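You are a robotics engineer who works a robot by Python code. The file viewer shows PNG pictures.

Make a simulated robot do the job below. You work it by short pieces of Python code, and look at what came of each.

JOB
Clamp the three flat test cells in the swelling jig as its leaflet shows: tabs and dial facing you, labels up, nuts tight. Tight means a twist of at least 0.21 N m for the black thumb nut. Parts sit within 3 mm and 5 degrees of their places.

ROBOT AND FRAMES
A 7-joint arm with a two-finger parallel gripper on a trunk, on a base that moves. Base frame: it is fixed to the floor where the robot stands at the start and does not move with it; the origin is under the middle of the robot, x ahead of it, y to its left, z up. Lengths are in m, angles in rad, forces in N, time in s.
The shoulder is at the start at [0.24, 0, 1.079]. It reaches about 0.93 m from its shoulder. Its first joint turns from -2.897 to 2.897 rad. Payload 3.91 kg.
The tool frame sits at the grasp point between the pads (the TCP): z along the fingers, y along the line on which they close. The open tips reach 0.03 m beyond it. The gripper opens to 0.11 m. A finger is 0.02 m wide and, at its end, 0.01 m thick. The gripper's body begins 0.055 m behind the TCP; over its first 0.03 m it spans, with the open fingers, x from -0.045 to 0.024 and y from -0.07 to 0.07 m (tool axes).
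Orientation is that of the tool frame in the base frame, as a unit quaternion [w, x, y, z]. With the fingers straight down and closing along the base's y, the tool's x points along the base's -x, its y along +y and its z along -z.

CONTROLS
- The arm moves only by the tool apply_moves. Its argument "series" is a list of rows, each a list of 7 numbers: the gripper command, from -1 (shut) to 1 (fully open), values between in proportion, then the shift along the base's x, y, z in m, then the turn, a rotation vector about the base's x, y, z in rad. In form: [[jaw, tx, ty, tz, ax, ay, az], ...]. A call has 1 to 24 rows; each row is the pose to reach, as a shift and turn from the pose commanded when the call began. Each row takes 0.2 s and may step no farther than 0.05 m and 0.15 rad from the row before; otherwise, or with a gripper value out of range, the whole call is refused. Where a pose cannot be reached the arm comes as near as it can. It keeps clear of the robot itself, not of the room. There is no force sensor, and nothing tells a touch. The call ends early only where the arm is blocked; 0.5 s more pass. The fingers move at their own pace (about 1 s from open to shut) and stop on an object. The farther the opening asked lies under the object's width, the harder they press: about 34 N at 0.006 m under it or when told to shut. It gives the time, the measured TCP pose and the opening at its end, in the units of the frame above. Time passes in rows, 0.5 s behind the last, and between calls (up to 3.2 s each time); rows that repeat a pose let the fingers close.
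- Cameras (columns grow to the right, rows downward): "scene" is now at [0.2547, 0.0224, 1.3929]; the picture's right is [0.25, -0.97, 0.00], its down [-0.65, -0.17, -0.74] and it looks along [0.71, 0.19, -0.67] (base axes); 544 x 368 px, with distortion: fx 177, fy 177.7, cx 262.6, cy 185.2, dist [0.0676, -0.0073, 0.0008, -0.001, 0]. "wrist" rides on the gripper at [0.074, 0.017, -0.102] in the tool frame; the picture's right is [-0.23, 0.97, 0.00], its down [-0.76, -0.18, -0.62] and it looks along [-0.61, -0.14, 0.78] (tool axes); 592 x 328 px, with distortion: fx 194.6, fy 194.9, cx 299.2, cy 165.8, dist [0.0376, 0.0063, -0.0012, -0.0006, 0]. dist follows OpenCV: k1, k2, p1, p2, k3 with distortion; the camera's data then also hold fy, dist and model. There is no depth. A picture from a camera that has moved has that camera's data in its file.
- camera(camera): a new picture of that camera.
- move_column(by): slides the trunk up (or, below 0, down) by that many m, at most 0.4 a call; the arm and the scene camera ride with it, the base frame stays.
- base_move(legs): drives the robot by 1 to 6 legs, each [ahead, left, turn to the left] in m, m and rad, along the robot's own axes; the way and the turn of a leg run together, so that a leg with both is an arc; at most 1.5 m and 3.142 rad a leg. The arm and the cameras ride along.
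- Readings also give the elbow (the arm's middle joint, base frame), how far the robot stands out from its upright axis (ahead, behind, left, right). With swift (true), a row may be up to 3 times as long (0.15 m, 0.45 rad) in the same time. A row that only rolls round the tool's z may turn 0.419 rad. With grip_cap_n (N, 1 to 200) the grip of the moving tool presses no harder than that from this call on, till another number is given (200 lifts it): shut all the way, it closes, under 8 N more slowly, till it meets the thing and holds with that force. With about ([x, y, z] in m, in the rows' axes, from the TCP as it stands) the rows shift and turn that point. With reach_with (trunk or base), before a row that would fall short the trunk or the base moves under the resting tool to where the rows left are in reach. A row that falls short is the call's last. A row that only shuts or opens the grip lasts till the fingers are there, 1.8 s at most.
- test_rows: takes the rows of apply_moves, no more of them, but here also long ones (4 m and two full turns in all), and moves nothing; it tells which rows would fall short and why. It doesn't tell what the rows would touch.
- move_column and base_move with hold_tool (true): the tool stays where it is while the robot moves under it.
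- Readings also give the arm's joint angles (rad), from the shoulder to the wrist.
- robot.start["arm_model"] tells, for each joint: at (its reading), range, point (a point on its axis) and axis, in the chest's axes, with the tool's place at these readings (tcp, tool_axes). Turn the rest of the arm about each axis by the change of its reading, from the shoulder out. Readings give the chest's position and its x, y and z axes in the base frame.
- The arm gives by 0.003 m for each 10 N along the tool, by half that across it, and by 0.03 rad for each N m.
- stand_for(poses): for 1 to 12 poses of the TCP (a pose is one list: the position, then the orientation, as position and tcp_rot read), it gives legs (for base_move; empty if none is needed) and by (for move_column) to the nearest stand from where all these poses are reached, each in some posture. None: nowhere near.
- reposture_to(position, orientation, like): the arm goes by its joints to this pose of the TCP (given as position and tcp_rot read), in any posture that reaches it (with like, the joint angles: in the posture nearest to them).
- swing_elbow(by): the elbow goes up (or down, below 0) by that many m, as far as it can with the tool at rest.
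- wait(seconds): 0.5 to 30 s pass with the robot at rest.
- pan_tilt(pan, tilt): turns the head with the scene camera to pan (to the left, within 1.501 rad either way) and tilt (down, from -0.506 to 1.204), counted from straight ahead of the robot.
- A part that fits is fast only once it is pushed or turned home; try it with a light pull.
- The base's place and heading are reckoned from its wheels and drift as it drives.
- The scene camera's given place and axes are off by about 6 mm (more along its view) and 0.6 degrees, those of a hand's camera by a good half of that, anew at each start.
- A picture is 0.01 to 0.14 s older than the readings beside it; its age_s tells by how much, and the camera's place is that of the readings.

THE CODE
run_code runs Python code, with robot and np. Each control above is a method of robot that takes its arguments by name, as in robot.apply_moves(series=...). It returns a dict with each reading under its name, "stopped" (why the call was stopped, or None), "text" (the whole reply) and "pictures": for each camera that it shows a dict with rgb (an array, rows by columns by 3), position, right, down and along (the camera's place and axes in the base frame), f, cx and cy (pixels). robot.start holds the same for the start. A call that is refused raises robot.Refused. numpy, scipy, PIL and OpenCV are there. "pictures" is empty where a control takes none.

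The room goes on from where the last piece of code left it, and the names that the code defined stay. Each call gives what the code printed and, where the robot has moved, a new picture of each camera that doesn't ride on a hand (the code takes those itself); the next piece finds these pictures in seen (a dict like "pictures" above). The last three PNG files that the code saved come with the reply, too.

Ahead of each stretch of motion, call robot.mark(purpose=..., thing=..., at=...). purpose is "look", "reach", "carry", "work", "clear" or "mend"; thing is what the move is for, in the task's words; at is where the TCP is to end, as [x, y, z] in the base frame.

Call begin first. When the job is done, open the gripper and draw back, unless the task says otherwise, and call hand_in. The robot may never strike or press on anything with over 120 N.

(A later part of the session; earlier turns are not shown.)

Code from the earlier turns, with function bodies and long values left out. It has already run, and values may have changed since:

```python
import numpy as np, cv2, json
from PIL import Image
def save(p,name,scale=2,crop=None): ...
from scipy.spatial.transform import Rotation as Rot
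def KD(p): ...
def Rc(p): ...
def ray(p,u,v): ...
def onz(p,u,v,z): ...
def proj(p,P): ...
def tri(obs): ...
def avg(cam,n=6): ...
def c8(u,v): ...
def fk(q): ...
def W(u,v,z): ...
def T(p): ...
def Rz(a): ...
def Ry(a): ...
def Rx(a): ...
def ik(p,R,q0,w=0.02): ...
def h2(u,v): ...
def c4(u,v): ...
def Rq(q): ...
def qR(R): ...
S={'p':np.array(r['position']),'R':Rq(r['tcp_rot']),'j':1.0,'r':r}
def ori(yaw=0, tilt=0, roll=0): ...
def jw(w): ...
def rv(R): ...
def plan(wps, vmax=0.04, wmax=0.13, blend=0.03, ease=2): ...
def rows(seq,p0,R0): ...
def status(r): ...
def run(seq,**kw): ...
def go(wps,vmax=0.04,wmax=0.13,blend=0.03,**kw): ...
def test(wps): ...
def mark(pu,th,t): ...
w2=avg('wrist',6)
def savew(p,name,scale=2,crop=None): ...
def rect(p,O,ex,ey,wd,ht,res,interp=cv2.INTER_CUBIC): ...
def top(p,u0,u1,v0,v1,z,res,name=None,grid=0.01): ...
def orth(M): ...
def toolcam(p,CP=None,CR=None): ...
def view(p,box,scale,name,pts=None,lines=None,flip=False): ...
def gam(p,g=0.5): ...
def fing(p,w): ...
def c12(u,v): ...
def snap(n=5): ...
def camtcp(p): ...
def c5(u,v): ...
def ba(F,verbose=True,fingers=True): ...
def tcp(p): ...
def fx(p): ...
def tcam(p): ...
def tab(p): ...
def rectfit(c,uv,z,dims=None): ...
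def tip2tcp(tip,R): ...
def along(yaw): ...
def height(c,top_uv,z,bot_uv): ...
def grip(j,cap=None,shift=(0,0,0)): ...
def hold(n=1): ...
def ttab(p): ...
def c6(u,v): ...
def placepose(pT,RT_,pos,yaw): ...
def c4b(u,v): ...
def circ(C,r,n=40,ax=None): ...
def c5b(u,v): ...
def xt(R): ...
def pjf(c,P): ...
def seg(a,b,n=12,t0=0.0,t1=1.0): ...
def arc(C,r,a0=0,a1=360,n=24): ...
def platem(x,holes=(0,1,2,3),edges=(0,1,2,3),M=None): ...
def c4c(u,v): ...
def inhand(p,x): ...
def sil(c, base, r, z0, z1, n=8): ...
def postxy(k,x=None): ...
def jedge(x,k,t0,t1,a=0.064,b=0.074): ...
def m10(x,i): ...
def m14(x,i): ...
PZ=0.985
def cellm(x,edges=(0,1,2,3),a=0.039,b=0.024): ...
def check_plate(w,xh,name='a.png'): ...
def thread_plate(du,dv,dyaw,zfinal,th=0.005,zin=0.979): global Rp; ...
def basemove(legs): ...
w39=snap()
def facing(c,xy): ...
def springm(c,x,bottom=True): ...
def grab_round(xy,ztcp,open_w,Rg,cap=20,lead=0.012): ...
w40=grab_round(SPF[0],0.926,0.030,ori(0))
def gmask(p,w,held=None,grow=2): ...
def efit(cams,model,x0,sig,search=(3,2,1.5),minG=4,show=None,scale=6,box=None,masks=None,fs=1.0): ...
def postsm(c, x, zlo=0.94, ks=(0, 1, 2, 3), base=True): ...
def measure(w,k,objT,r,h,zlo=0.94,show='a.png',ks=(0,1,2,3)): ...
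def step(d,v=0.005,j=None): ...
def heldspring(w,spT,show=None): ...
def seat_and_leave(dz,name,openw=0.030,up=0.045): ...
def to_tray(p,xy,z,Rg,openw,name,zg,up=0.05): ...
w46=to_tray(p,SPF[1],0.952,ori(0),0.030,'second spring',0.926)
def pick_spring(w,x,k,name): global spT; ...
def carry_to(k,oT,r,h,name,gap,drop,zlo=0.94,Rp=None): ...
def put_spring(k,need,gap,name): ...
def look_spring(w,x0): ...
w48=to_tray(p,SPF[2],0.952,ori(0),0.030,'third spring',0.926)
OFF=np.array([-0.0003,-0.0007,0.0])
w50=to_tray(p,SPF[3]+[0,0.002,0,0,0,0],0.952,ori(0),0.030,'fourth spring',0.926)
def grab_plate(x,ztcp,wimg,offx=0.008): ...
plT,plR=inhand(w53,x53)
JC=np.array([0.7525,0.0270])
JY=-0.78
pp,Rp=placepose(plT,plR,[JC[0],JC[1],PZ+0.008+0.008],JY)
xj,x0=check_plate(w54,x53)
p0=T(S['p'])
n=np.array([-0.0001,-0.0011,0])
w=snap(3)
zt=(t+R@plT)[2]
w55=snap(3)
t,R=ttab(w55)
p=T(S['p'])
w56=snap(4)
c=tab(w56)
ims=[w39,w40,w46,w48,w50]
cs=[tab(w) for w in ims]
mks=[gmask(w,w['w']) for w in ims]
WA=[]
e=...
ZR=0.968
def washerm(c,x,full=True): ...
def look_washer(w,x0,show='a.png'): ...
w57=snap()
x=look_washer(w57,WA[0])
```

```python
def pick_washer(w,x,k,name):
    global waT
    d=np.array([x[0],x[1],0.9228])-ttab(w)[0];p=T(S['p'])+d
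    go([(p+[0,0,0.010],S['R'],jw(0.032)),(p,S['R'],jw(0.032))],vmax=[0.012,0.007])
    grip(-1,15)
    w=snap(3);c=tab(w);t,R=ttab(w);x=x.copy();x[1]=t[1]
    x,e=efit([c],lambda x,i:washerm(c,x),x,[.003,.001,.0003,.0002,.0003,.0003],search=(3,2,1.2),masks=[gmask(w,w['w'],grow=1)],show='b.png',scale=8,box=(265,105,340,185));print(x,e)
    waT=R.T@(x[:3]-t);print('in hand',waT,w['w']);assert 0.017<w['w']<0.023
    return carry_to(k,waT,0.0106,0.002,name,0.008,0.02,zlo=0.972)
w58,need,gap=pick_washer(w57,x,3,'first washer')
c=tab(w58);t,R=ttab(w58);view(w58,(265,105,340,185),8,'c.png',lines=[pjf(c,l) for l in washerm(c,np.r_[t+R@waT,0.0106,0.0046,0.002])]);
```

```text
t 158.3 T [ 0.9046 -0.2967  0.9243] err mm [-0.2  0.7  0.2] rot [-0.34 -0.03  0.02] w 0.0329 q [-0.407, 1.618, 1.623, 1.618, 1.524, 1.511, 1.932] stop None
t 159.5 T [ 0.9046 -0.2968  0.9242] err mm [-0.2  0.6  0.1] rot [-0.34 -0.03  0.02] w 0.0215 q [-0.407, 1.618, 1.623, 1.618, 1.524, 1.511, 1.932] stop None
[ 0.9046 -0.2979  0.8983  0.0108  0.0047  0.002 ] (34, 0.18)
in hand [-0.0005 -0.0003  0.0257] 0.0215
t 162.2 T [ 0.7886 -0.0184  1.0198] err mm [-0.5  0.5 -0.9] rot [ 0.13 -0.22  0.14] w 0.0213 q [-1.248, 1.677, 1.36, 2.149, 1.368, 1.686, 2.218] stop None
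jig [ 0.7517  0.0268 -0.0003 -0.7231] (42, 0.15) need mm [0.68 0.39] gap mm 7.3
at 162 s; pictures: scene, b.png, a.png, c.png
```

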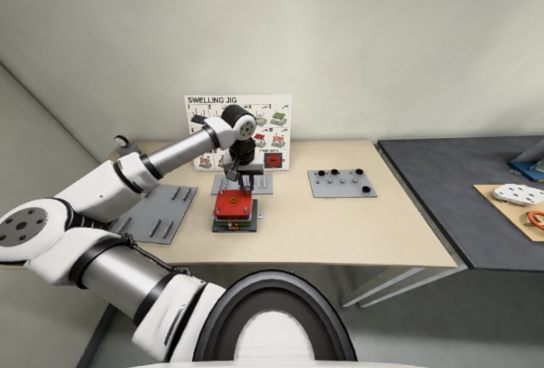

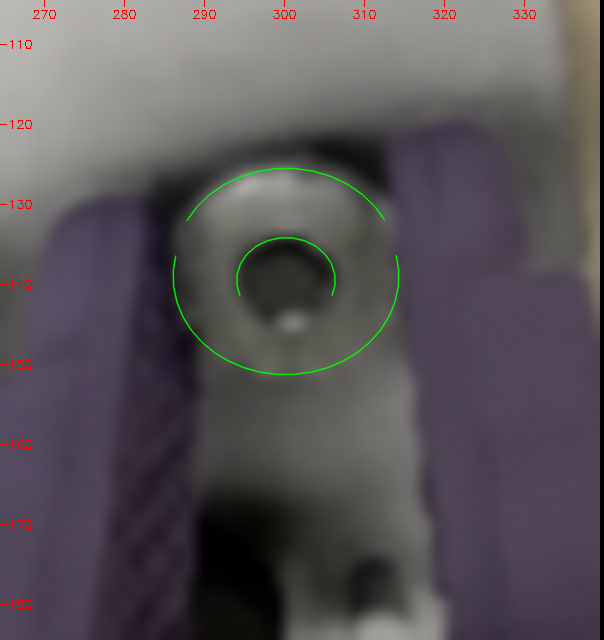

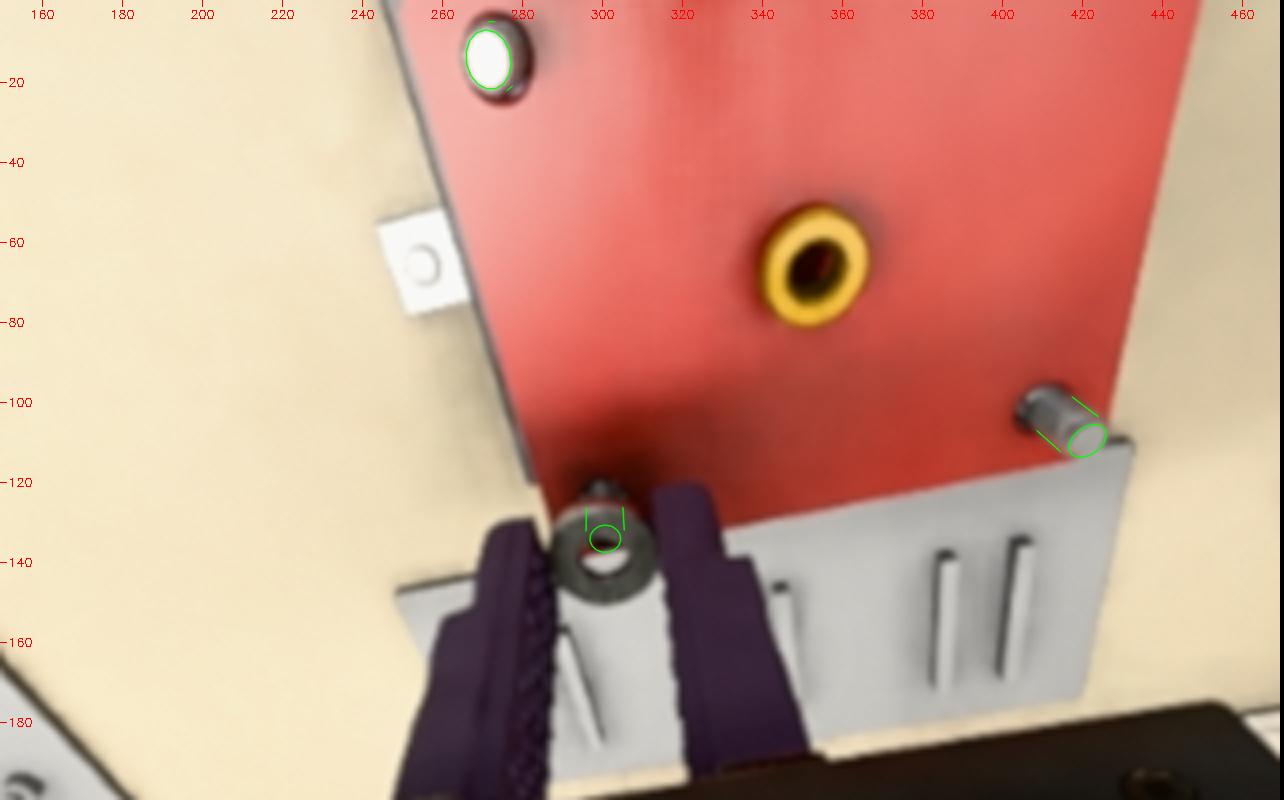

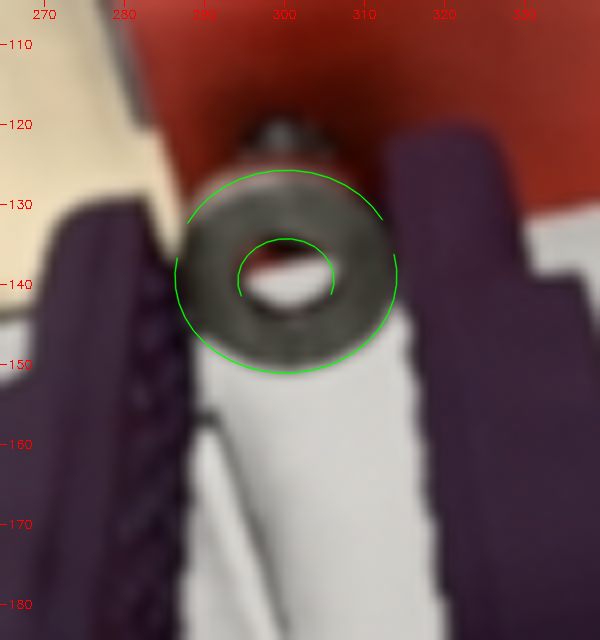

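```python
def lower_washer(w,need,gap):
    p0=T(S['p']);n=np.r_[need*0.85,0];dz=-(gap+PZ-(ZR+0.0294+0.0012-waT[2]-0.002))
    go([(p0+n+[0,0,-0.003],S['R'],-1),(p0+n+[0,0,dz],S['R'],-1)],vmax=0.005,blend=0)
    w=snap(3);c=tab(w);t,R=ttab(w);print(t)
    view(w,(255,105,350,185),8,'c.png',lines=[pjf(c,l) for l in washerm(c,np.r_[t+R@waT,0.0106,0.0046,0.002])]);return w
w59=lower_washer(w58,need,gap)
```

```text
t 163.7 T [ 0.7902 -0.0196  0.9983] err mm [ 0.6 -1.1 -1. ] rot [ 0.12 -0.1   0.02] w 0.0213 q [-1.248, 1.653, 1.405, 2.161, 1.412, 1.66, 2.217] stop None
[ 0.7897 -0.019   0.9984]
at 164 s; pictures: scene, c.png
```

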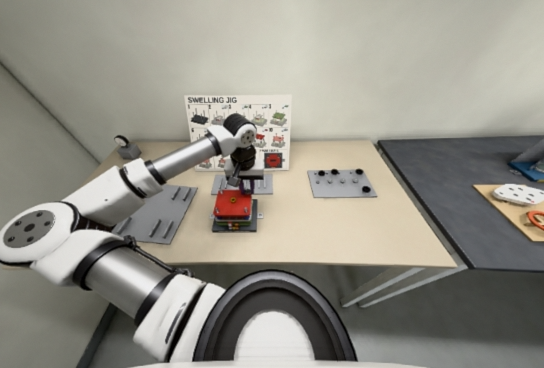

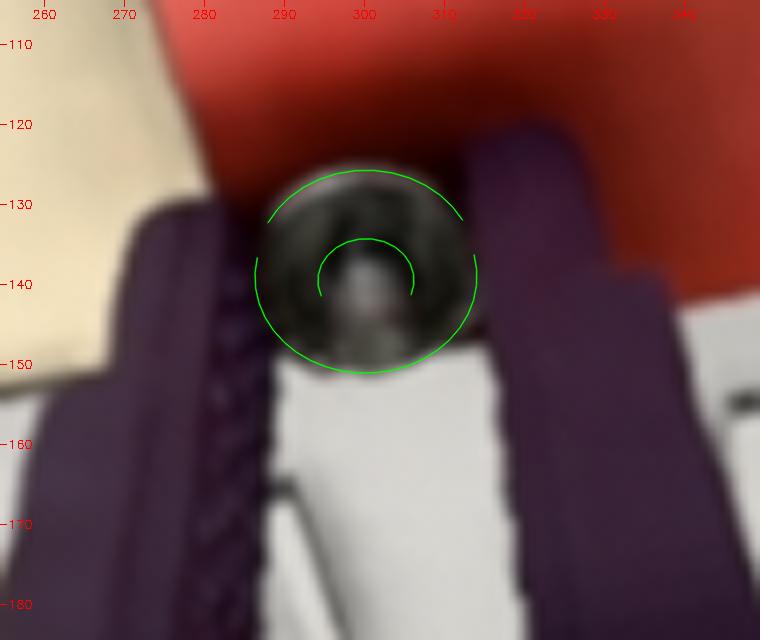

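```python
def release(name,openw=0.032):
    p=T(S['p']);mark('clear',name,p+[0,0,0.03]);grip(jw(openw));w=snap(3);view(w,(150,20,470,200),4,'d.png');return p,w
p,w60=release('first washer')
OFF=np.array([0.0001,-0.0003,0.0004])
w61=to_tray(p,WA[1][:2]+[0.001,0],0.943,ori(0),0.032,'second washer',0.923,up=0.032);x=look_washer(w61,WA[1],show=None)
w62,need,gap=pick_washer(w61,x,2,'second washer')
Image.open('d.png').save('d.png')
```

```text
t 164.5 T [ 0.7903 -0.0197  0.9983] err mm [ 0.7 -1.2 -1. ] rot [ 0.12 -0.1   0.14] w 0.0322 q [-1.248, 1.653, 1.405, 2.159, 1.412, 1.66, 2.217] stop None
t 167.3 T [ 0.9052 -0.3481  0.9439] err mm [ 0.7 -0.3  0.5] rot [0.   0.   0.02] w 0.0322 q [-0.278, 1.655, 1.611, 1.522, 1.487, 1.536, 1.899] stop None
[ 0.9045 -0.3488  0.8982  0.0106  0.0047  0.0015] (53, 0.24)
[ 0.     -0.0004 -0.045 ]
t 168.5 T [ 0.9056 -0.3474  0.923 ] err mm [1.1 0.8 0.1] rot [ 0.01 -0.11  0.13] w 0.0322 q [-0.274, 1.628, 1.637, 1.52, 1.513, 1.506, 1.899] stop None
t 169.7 T [ 0.9056 -0.3474  0.9229] err mm [ 1.1  0.8 -0. ] rot [ 0.01 -0.11  0.13] w 0.0212 q [-0.274, 1.627, 1.637, 1.522, 1.513, 1.506, 1.899] stop None
[ 0.9043 -0.3478  0.8983  0.0108  0.0047  0.0016] (35, 0.14)
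in hand [ 0.0003 -0.0002  0.0247] 0.0212
t 173.1 T [0.7924 0.0722 1.0187] err mm [ 0.9  0.9 -1.4] rot [ 0.01 -0.11  0.13] w 0.0212 q [-1.407, 1.655, 1.363, 2.056, 1.4, 1.712, 2.471] stop None
jig [ 0.7527  0.0271 -0.0006 -0.8311] (63, 0.14) need mm [-0.78  0.02] gap mm 8.0
at 173 s; pictures: scene, b.png, a.png, d.png
```

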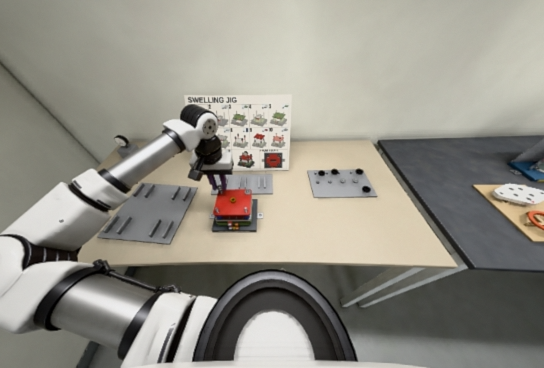

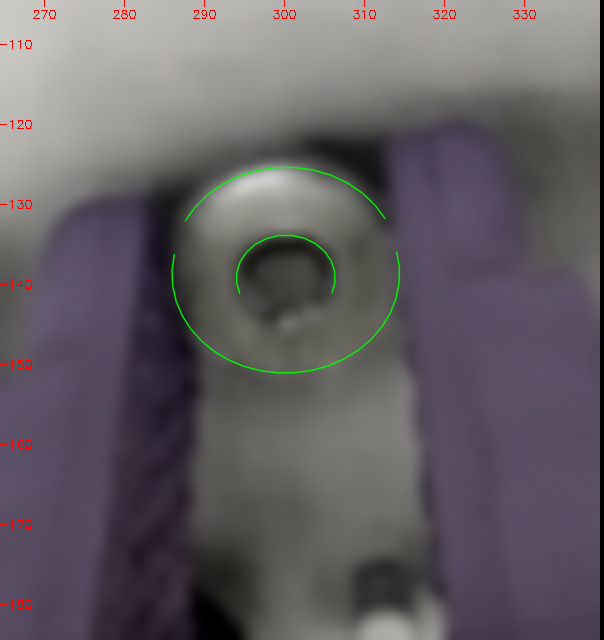

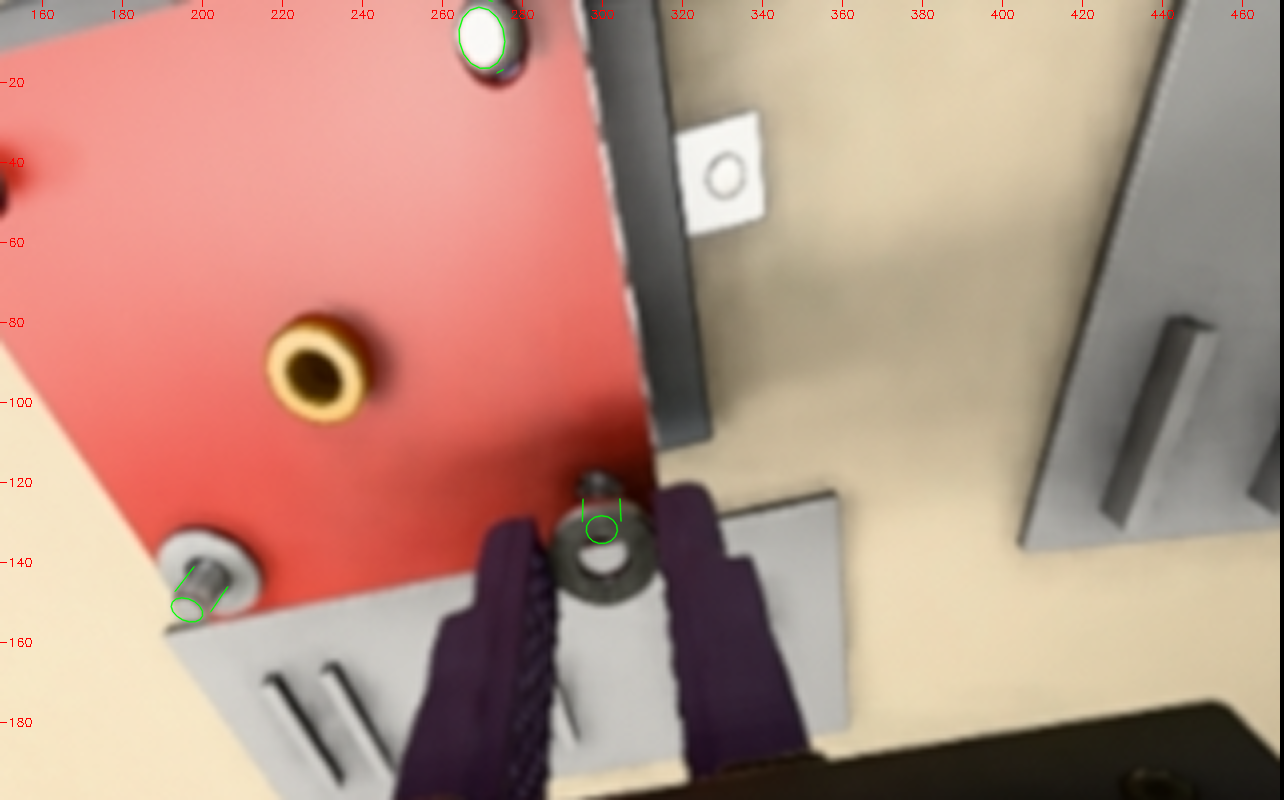

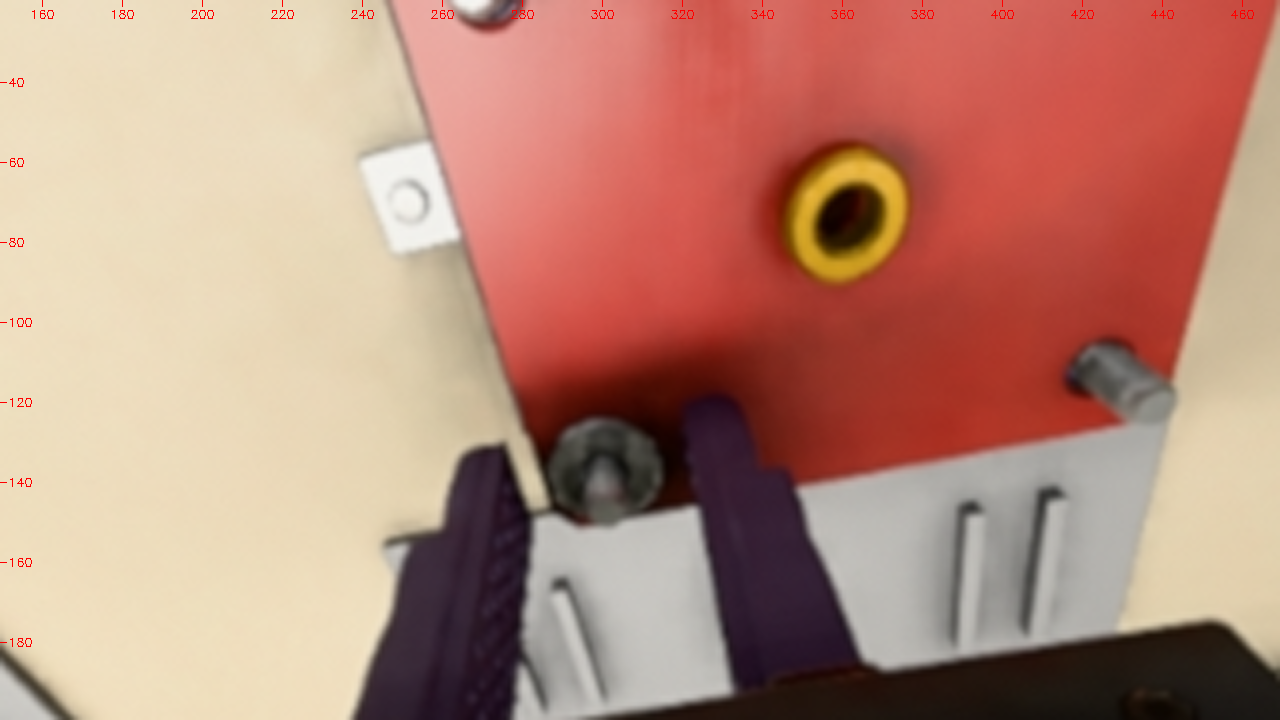

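```python
w63=lower_washer(w62,need,gap)
```

```text
t 174.6 T [0.7924 0.0721 0.9996] err mm [1.5 0.8 0.6] rot [-0.1  -0.12  0.13] w 0.0212 q [-1.414, 1.63, 1.401, 2.072, 1.438, 1.688, 2.471] stop None
[0.7915 0.0719 0.9993]
at 175 s; pictures: scene, c.png
```

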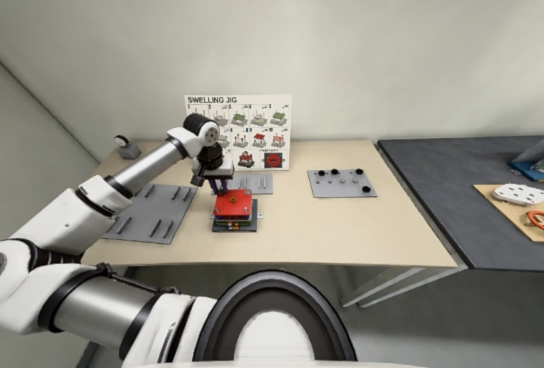

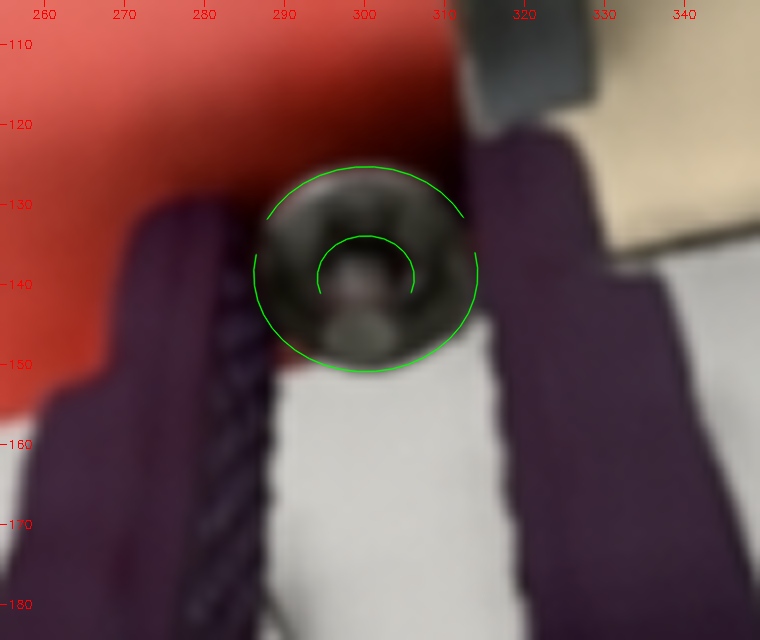

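```python
p,w64=release('second washer')
OFF=np.array([-0.0004,-0.0003,0.0004])
w65=to_tray(p,WA[2][:2]+[0.0007,0],0.943,ori(0),0.032,'third washer',0.923,up=0.032);x=look_washer(w65,WA[2],show=None)
w66,need,gap=pick_washer(w65,x,1,'third washer')
Image.open('d.png').save('d.png')
```

```text
t 175.4 T [0.7924 0.072  0.9997] err mm [1.5 0.7 0.7] rot [ 0.01 -0.11  0.13] w 0.0321 q [-1.414, 1.63, 1.401, 2.072, 1.438, 1.688, 2.471] stop None
t 179.0 T [ 0.9047 -0.3956  0.9421] err mm [ 0.6  1.9 -1.3] rot [ 0.01 -0.11  0.13] w 0.0321 q [-0.147, 1.653, 1.623, 1.408, 1.482, 1.532, 1.883] stop None
[ 0.905  -0.3976  0.8982  0.0106  0.0048  0.0017] (49, 0.21)
[ 0.0006 -0.0013 -0.0438]
t 180.3 T [ 0.9043 -0.399   0.9241] err mm [-0.4 -0.2 -0.1] rot [-0.1  -0.12  0.13] w 0.0321 q [-0.14, 1.63, 1.642, 1.403, 1.503, 1.508, 1.881] stop None
t 181.5 T [ 0.9046 -0.3982  0.9238] err mm [-0.1  0.7 -0.4] rot [-0.1  -0.12  0.13] w 0.0213 q [-0.141, 1.63, 1.642, 1.405, 1.503, 1.508, 1.881] stop None
[ 0.9045 -0.3983  0.8982  0.0106  0.0046  0.0017] (32, 0.11)
in hand [0.0004 0.0002 0.0254] 0.0213
t 185.1 T [0.7165 0.0727 1.0203] err mm [ 1.4  0.7 -0.5] rot [-0.1  -0.12  0.02] w 0.0212 q [-1.606, 1.662, 1.328, 2.283, 1.344, 1.691, 2.44] stop None
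jig [ 0.7525  0.0274  0.0001 -0.718 ] (30, 0.23) need mm [-0.22 -0.22] gap mm 7.4
at 185 s; pictures: scene, b.png, a.png, d.png
```

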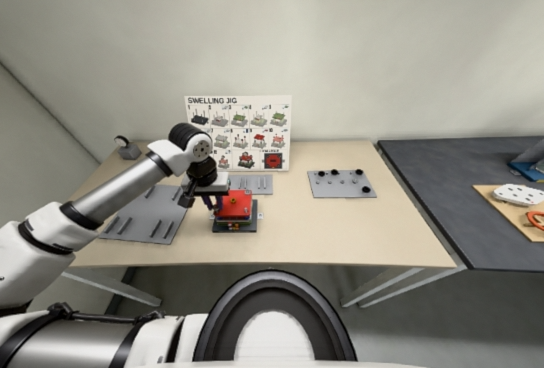

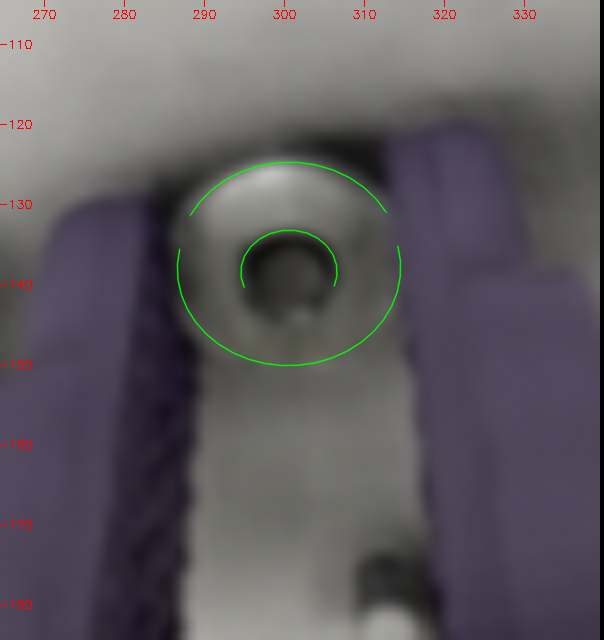

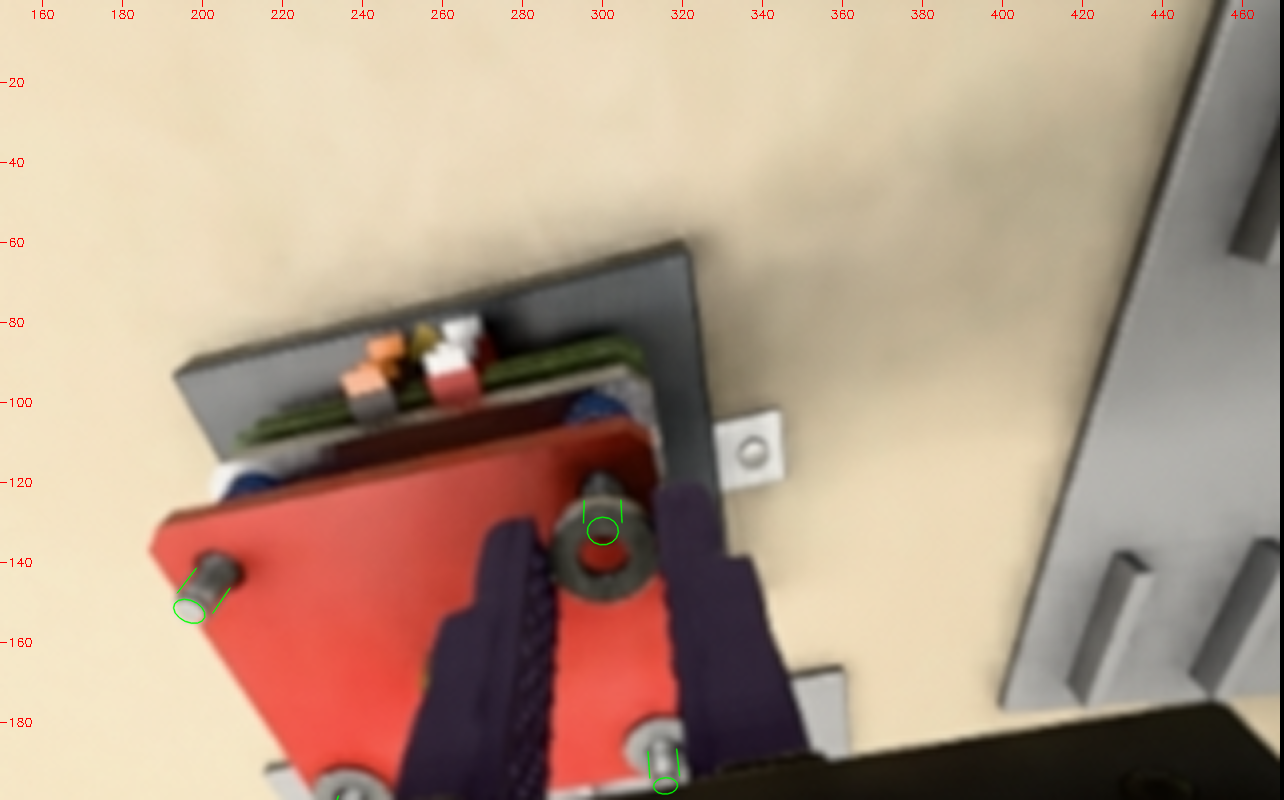

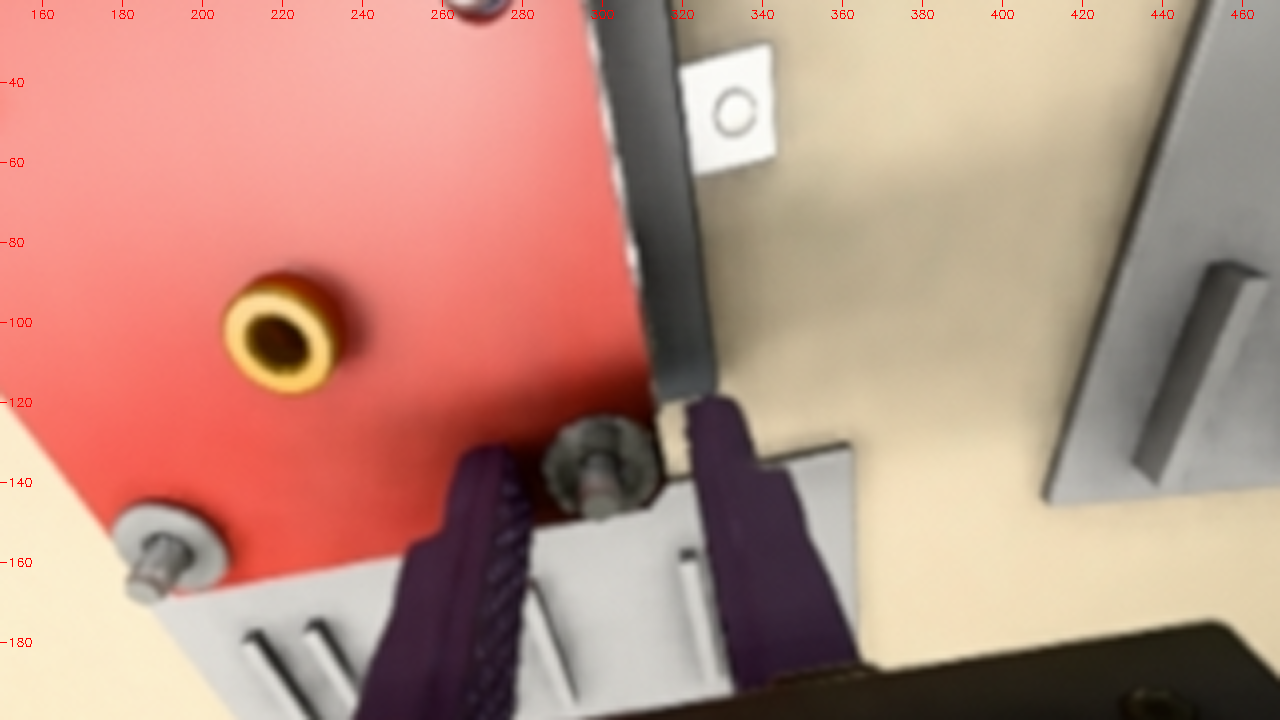

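```python
w67=lower_washer(w66,need,gap)
```

```text
t 186.8 T [0.7156 0.0721 0.9991] err mm [ 0.6  0.2 -0.5] rot [ 0.01 -0.11  0.13] w 0.0212 q [-1.611, 1.637, 1.379, 2.3, 1.395, 1.667, 2.436] stop None
[0.7147 0.0713 0.9992]
at 187 s; pictures: scene, c.png
```

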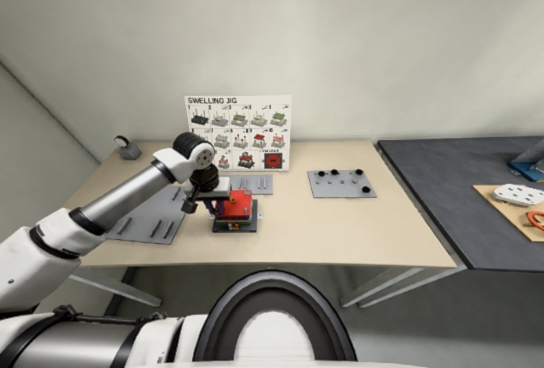

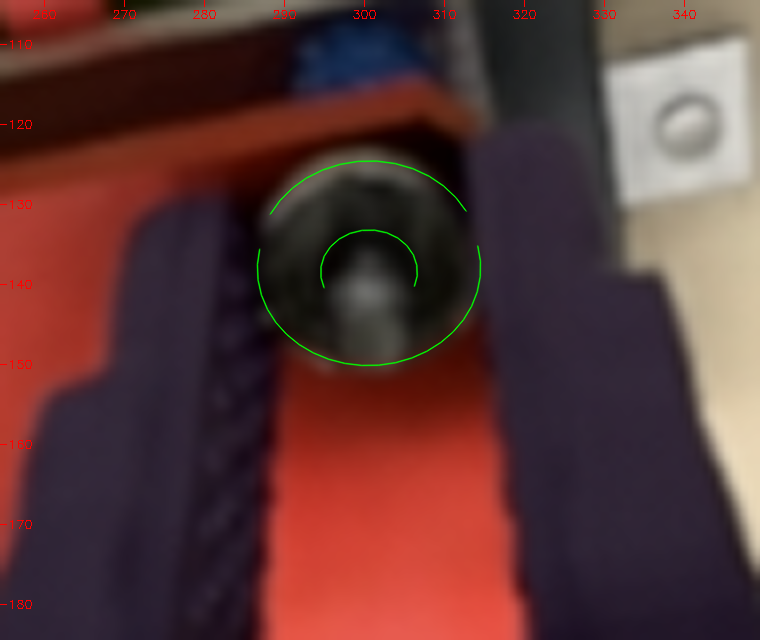

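```python
p,w68=release('third washer')
w69=to_tray(p,WA[3][:2]+[0.0003,0],0.943,ori(0),0.032,'fourth washer',0.923,up=0.032);x=look_washer(w69,WA[3],show=None)
w70,need,gap=pick_washer(w69,x,0,'fourth washer')
Image.open('d.png').save('d.png')
```

```text
t 187.5 T [0.7156 0.0721 0.9991] err mm [ 0.6  0.2 -0.5] rot [ 0.01 -0.11  0.02] w 0.0323 q [-1.611, 1.635, 1.379, 2.3, 1.395, 1.667, 2.436] stop None
t 191.1 T [ 0.9041 -0.4486  0.9455] err mm [-0.1 -0.9  2.1] rot [0.   0.   0.02] w 0.0323 q [0.005, 1.674, 1.667, 1.257, 1.442, 1.511, 1.888] stop None
[ 0.905  -0.4474  0.8982  0.0107  0.0049  0.0021] (44, 0.19)
[ 0.0017  0.0021 -0.0467]
t 192.4 T [ 0.905  -0.4451  0.9215] err mm [-0.9  0.5  0.3] rot [ 0.01 -0.11  0.02] w 0.0323 q [-0.005, 1.646, 1.689, 1.265, 1.464, 1.48, 1.892] stop None
t 193.5 T [ 0.9049 -0.4452  0.9215] err mm [-0.9  0.4  0.3] rot [-0.1  -0.12  0.02] w 0.0213 q [-0.005, 1.646, 1.688, 1.265, 1.464, 1.48, 1.89] stop None
[ 0.9043 -0.4456  0.8982  0.0107  0.0048  0.0021] (32, 0.11)
in hand [ 0.0012 -0.0002  0.0232] 0.0213
t 196.8 T [ 0.7137 -0.0172  1.0165] err mm [-1.   0.3 -2.1] rot [-0.1  -0.12  0.02] w 0.0213 q [-1.422, 1.728, 1.33, 2.377, 1.288, 1.62, 2.161] stop None
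jig [ 0.7521  0.0264 -0.0002 -0.7646] (27, 0.1) need mm [ 1.27 -0.19] gap mm 6.8
at 197 s; pictures: scene, b.png, a.png, d.png
```

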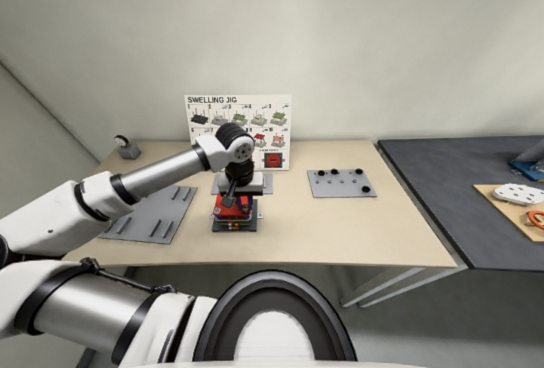

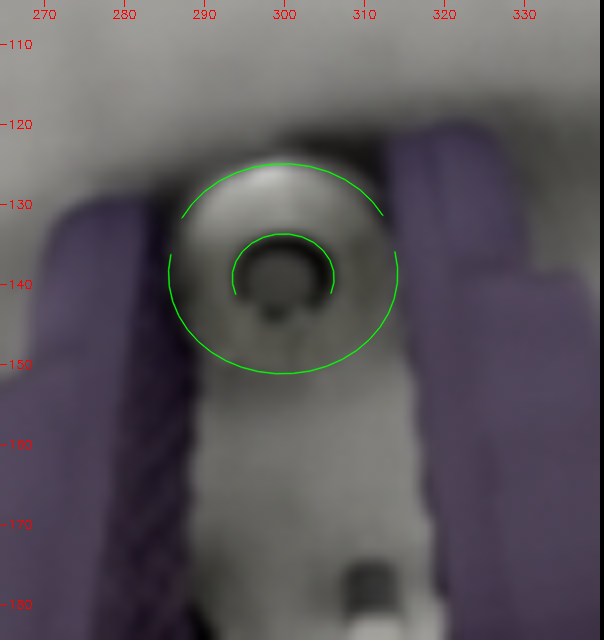

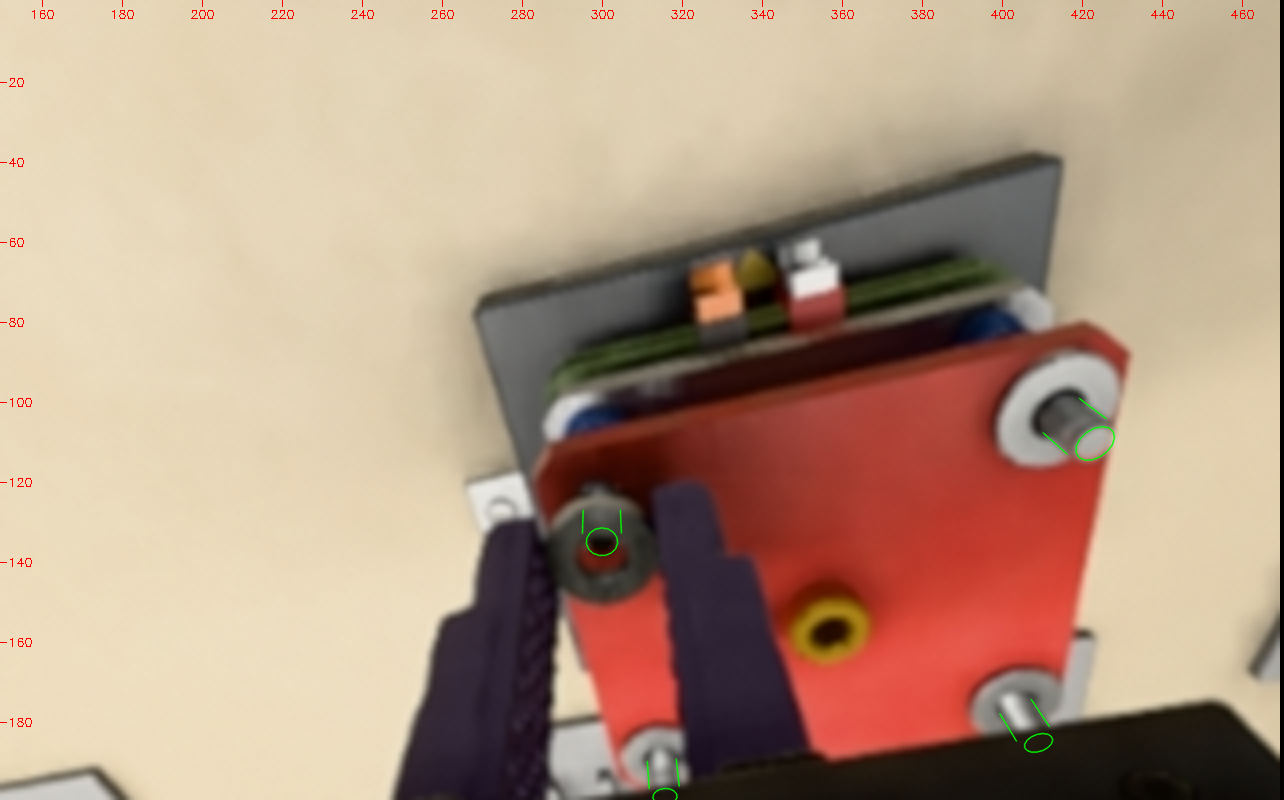

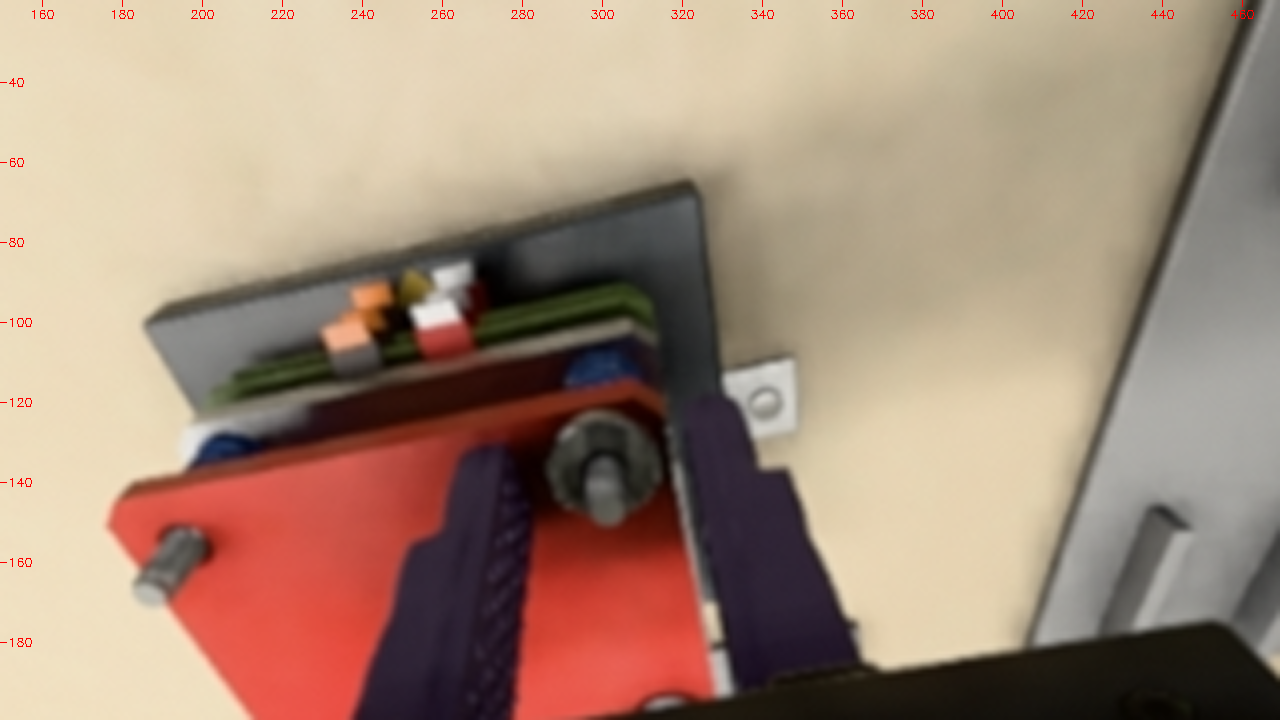

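```python
w71=lower_washer(w70,need,gap)
ims=[w39,w57,w61,w65,w69,w48,w50];cs=[tab(w) for w in ims];mks=[gmask(w,w['w']) for w in ims]
def nutm(c,x,bottom=True):
    u,v,zt,zb,ro,ri=x[:6];a=facing(c,(u,v))
    L=[arc((u,v,zt),ro,a+85,a+275,24)]
    if bottom: L.append(arc((u,v,zb),ro,a-80,a+80,20))
    return L
NU=[]
for k,(u,v) in enumerate([(0.947,-0.322),(0.955,-0.379),(0.955,-0.481),(0.858,-0.473)]):
    x,e=efit(cs,lambda x,i:nutm(cs[i],x),[u,v,0.897,0.887,0.013,0.004],[.004,.004,.004,.004,.002,.0001],masks=mks,search=(5,3,2,1.5));print(x,e,efit.sd);NU.append(x)
a=[view(gam(w,0.45),b,8,None) for w,b in ((w48,(200,115,260,170)),(w39,(95,115,165,170)))]
Image.fromarray(np.concatenate(a,1)).save('a.png')
q=gam(w69,0.45);view(q,(150,20,470,215),4,'b.png');
```

```text
t 198.1 T [ 0.7164 -0.0184  1.0011] err mm [ 0.6 -0.7  0.9] rot [-0.1  -0.12  0.02] w 0.0213 q [-1.417, 1.71, 1.375, 2.384, 1.333, 1.6, 2.155] stop None
[ 0.7159 -0.0176  1.0013]
[ 0.9482 -0.3226  0.9018  0.8872  0.0128  0.004 ] (162, 0.48) [0.0002 0.0002 0.0003 0.0004 0.0002 0.0001]
[ 0.9554 -0.3784  0.9018  0.8862  0.0131  0.004 ] (99, 0.36) [0.0003 0.0001 0.0003 0.0005 0.0002 0.0001]
[ 0.9535 -0.4795  0.902   0.8885  0.0136  0.004 ] (147, 0.29) [0.0002 0.0002 0.0003 0.0003 0.0001 0.0001]
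[ 0.8563 -0.4709  0.9008  0.8933  0.0142  0.004 ] (295, 0.31) [0.0001 0.0001 0.0002 0.0002 0.0001 0.0001]
at 198 s; pictures: scene, c.png, a.png, b.png
```

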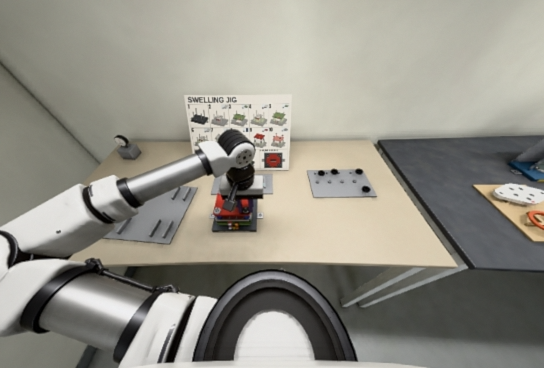

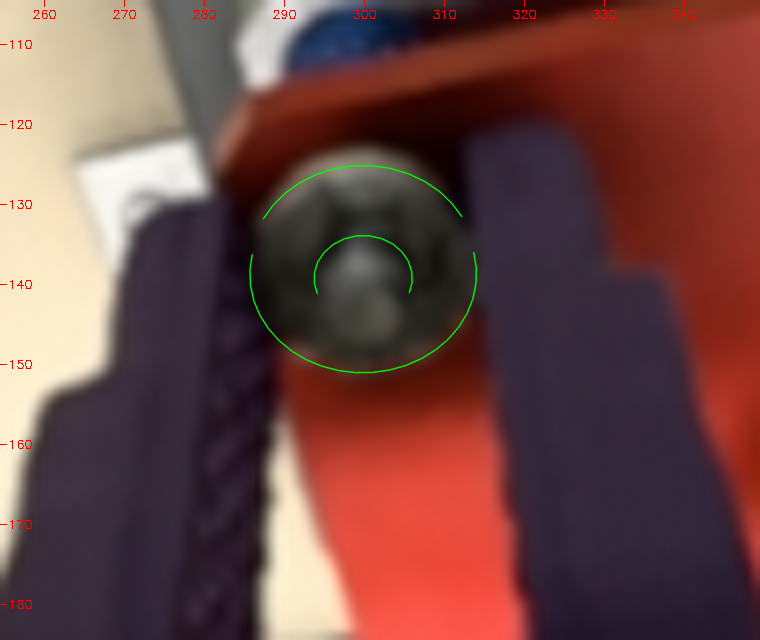

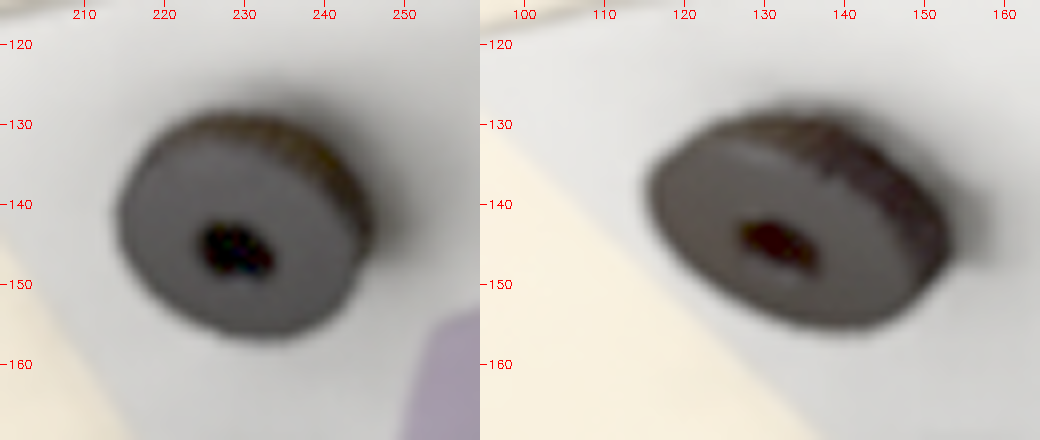

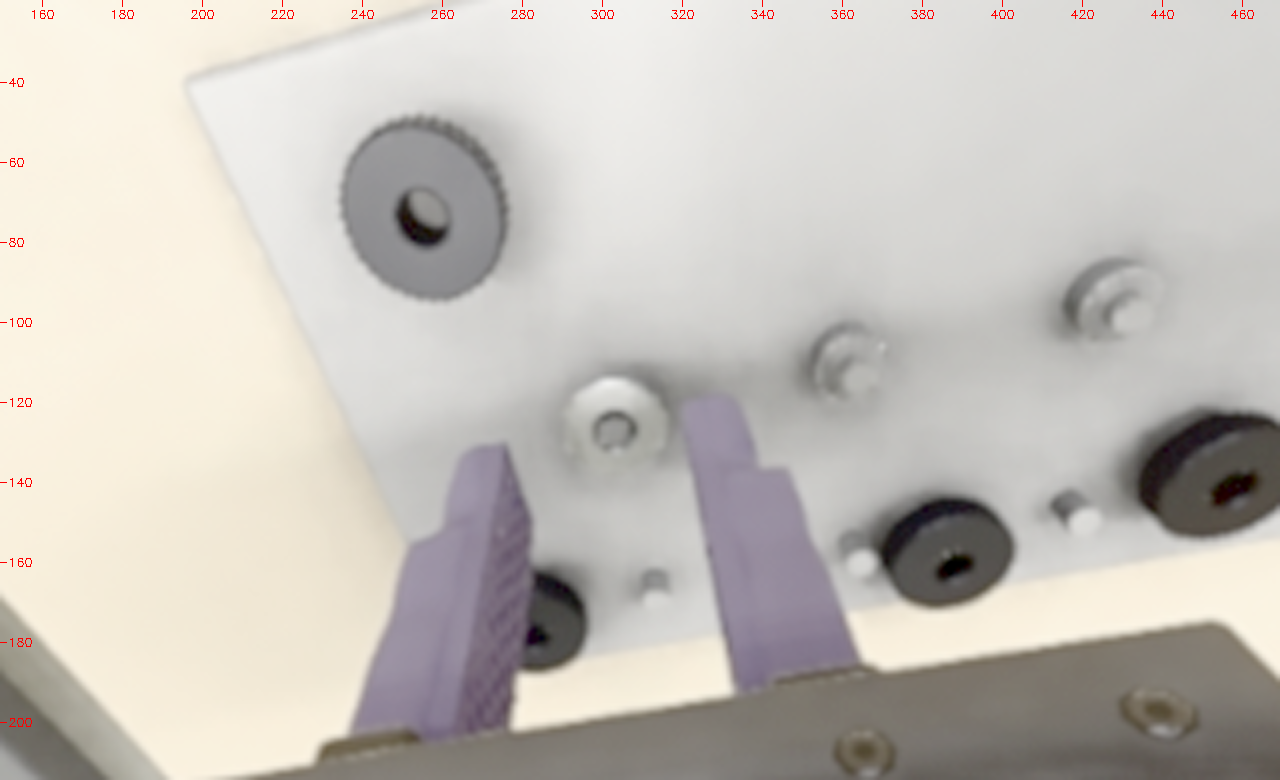

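```python
p=T(S['p'])+[0,0,-0.002];mark('clear','fourth washer',p+[0,0,0.03]);go([(p,S['R'],-1)],vmax=0.004);grip(jw(0.032));w72=snap(3);view(w72,(150,20,470,200),4,'d.png')
def to_nut(p,xy,name,yaw=90,turn=None):
    Rg=ori(yaw);mark('reach',name,(xy[0],xy[1],0.9225))
    zc=max(p[2]+0.032,1.032);mid=np.array([xy[0]*0.8+p[0]*0.2,xy[1]*0.85+p[1]*0.15,1.01])
    d=np.array([0,0,turn]) if turn is not None else rv(Rg@S['R'].T)
    Rm=Rot.from_rotvec(d*0.88).as_matrix()@S['R']
    go([((p[0],p[1],zc),S['R'],S['j']),(mid,Rm,jw(0.042),d*0.88),(np.array([xy[0],xy[1],0.945])+OFF,Rg,jw(0.042))],vmax=[0.02,0.045,0.03],blend=0.02,wmax=0.145)
    return snap()
def nutm(c,x):
    u,v,zt,hh,ro,ri=x[:6];a=facing(c,(u,v))
    return [arc((u,v,zt),ro,a+85,a+275,30),arc((u,v,zt-hh),ro,a-80,a+80,24),arc((u,v,zt),ri,0,360,20)]
def look_nut(w,x0,show='a.png',sz=0.0004):
    c=tab(gam(w,0.6));x,e=efit([c],lambda x,i:nutm(c,x),[x0[0],x0[1],0.9012,0.008,0.0141,0.0043],[.003,.003,sz,.002,.0005,.0007],search=(4,2,1.2),show=show,scale=8,masks=[gmask(w,w['w'],grow=1)],box=(245,95,355,185),minG=3);print(x,e);print(x[:3]-ttab(w)[0]);return x
w73=to_nut(p,NU[0],'first thumb nut');x=look_nut(w73,NU[0])
```

```text
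t 198.8 T [ 0.7155 -0.0173  0.9983] err mm [-0.4  0.4  0.1] rot [-0.1  -0.12  0.02] w 0.0213 q [-1.417, 1.707, 1.381, 2.386, 1.34, 1.597, 2.155] stop None
t 199.6 T [ 0.7155 -0.0173  0.9983] err mm [-0.4  0.4  0.1] rot [-0.1  -0.12  0.02] w 0.0323 q [-1.417, 1.707, 1.381, 2.386, 1.34, 1.599, 2.155] stop None
t 203.5 T [ 0.948  -0.3216  0.9465] err mm [0.3 1.3 1.1] rot [ 0.01 -0.16 -0.17] w 0.0425 q [-0.265, 1.794, 1.787, 1.388, 1.311, 1.405, 0.496] stop None
[ 0.9467 -0.3212  0.9012  0.0082  0.0136  0.0044] (73, 0.11)
[-0.0011  0.0004 -0.0448]
at 204 s; pictures: scene, d.png, a.png
```

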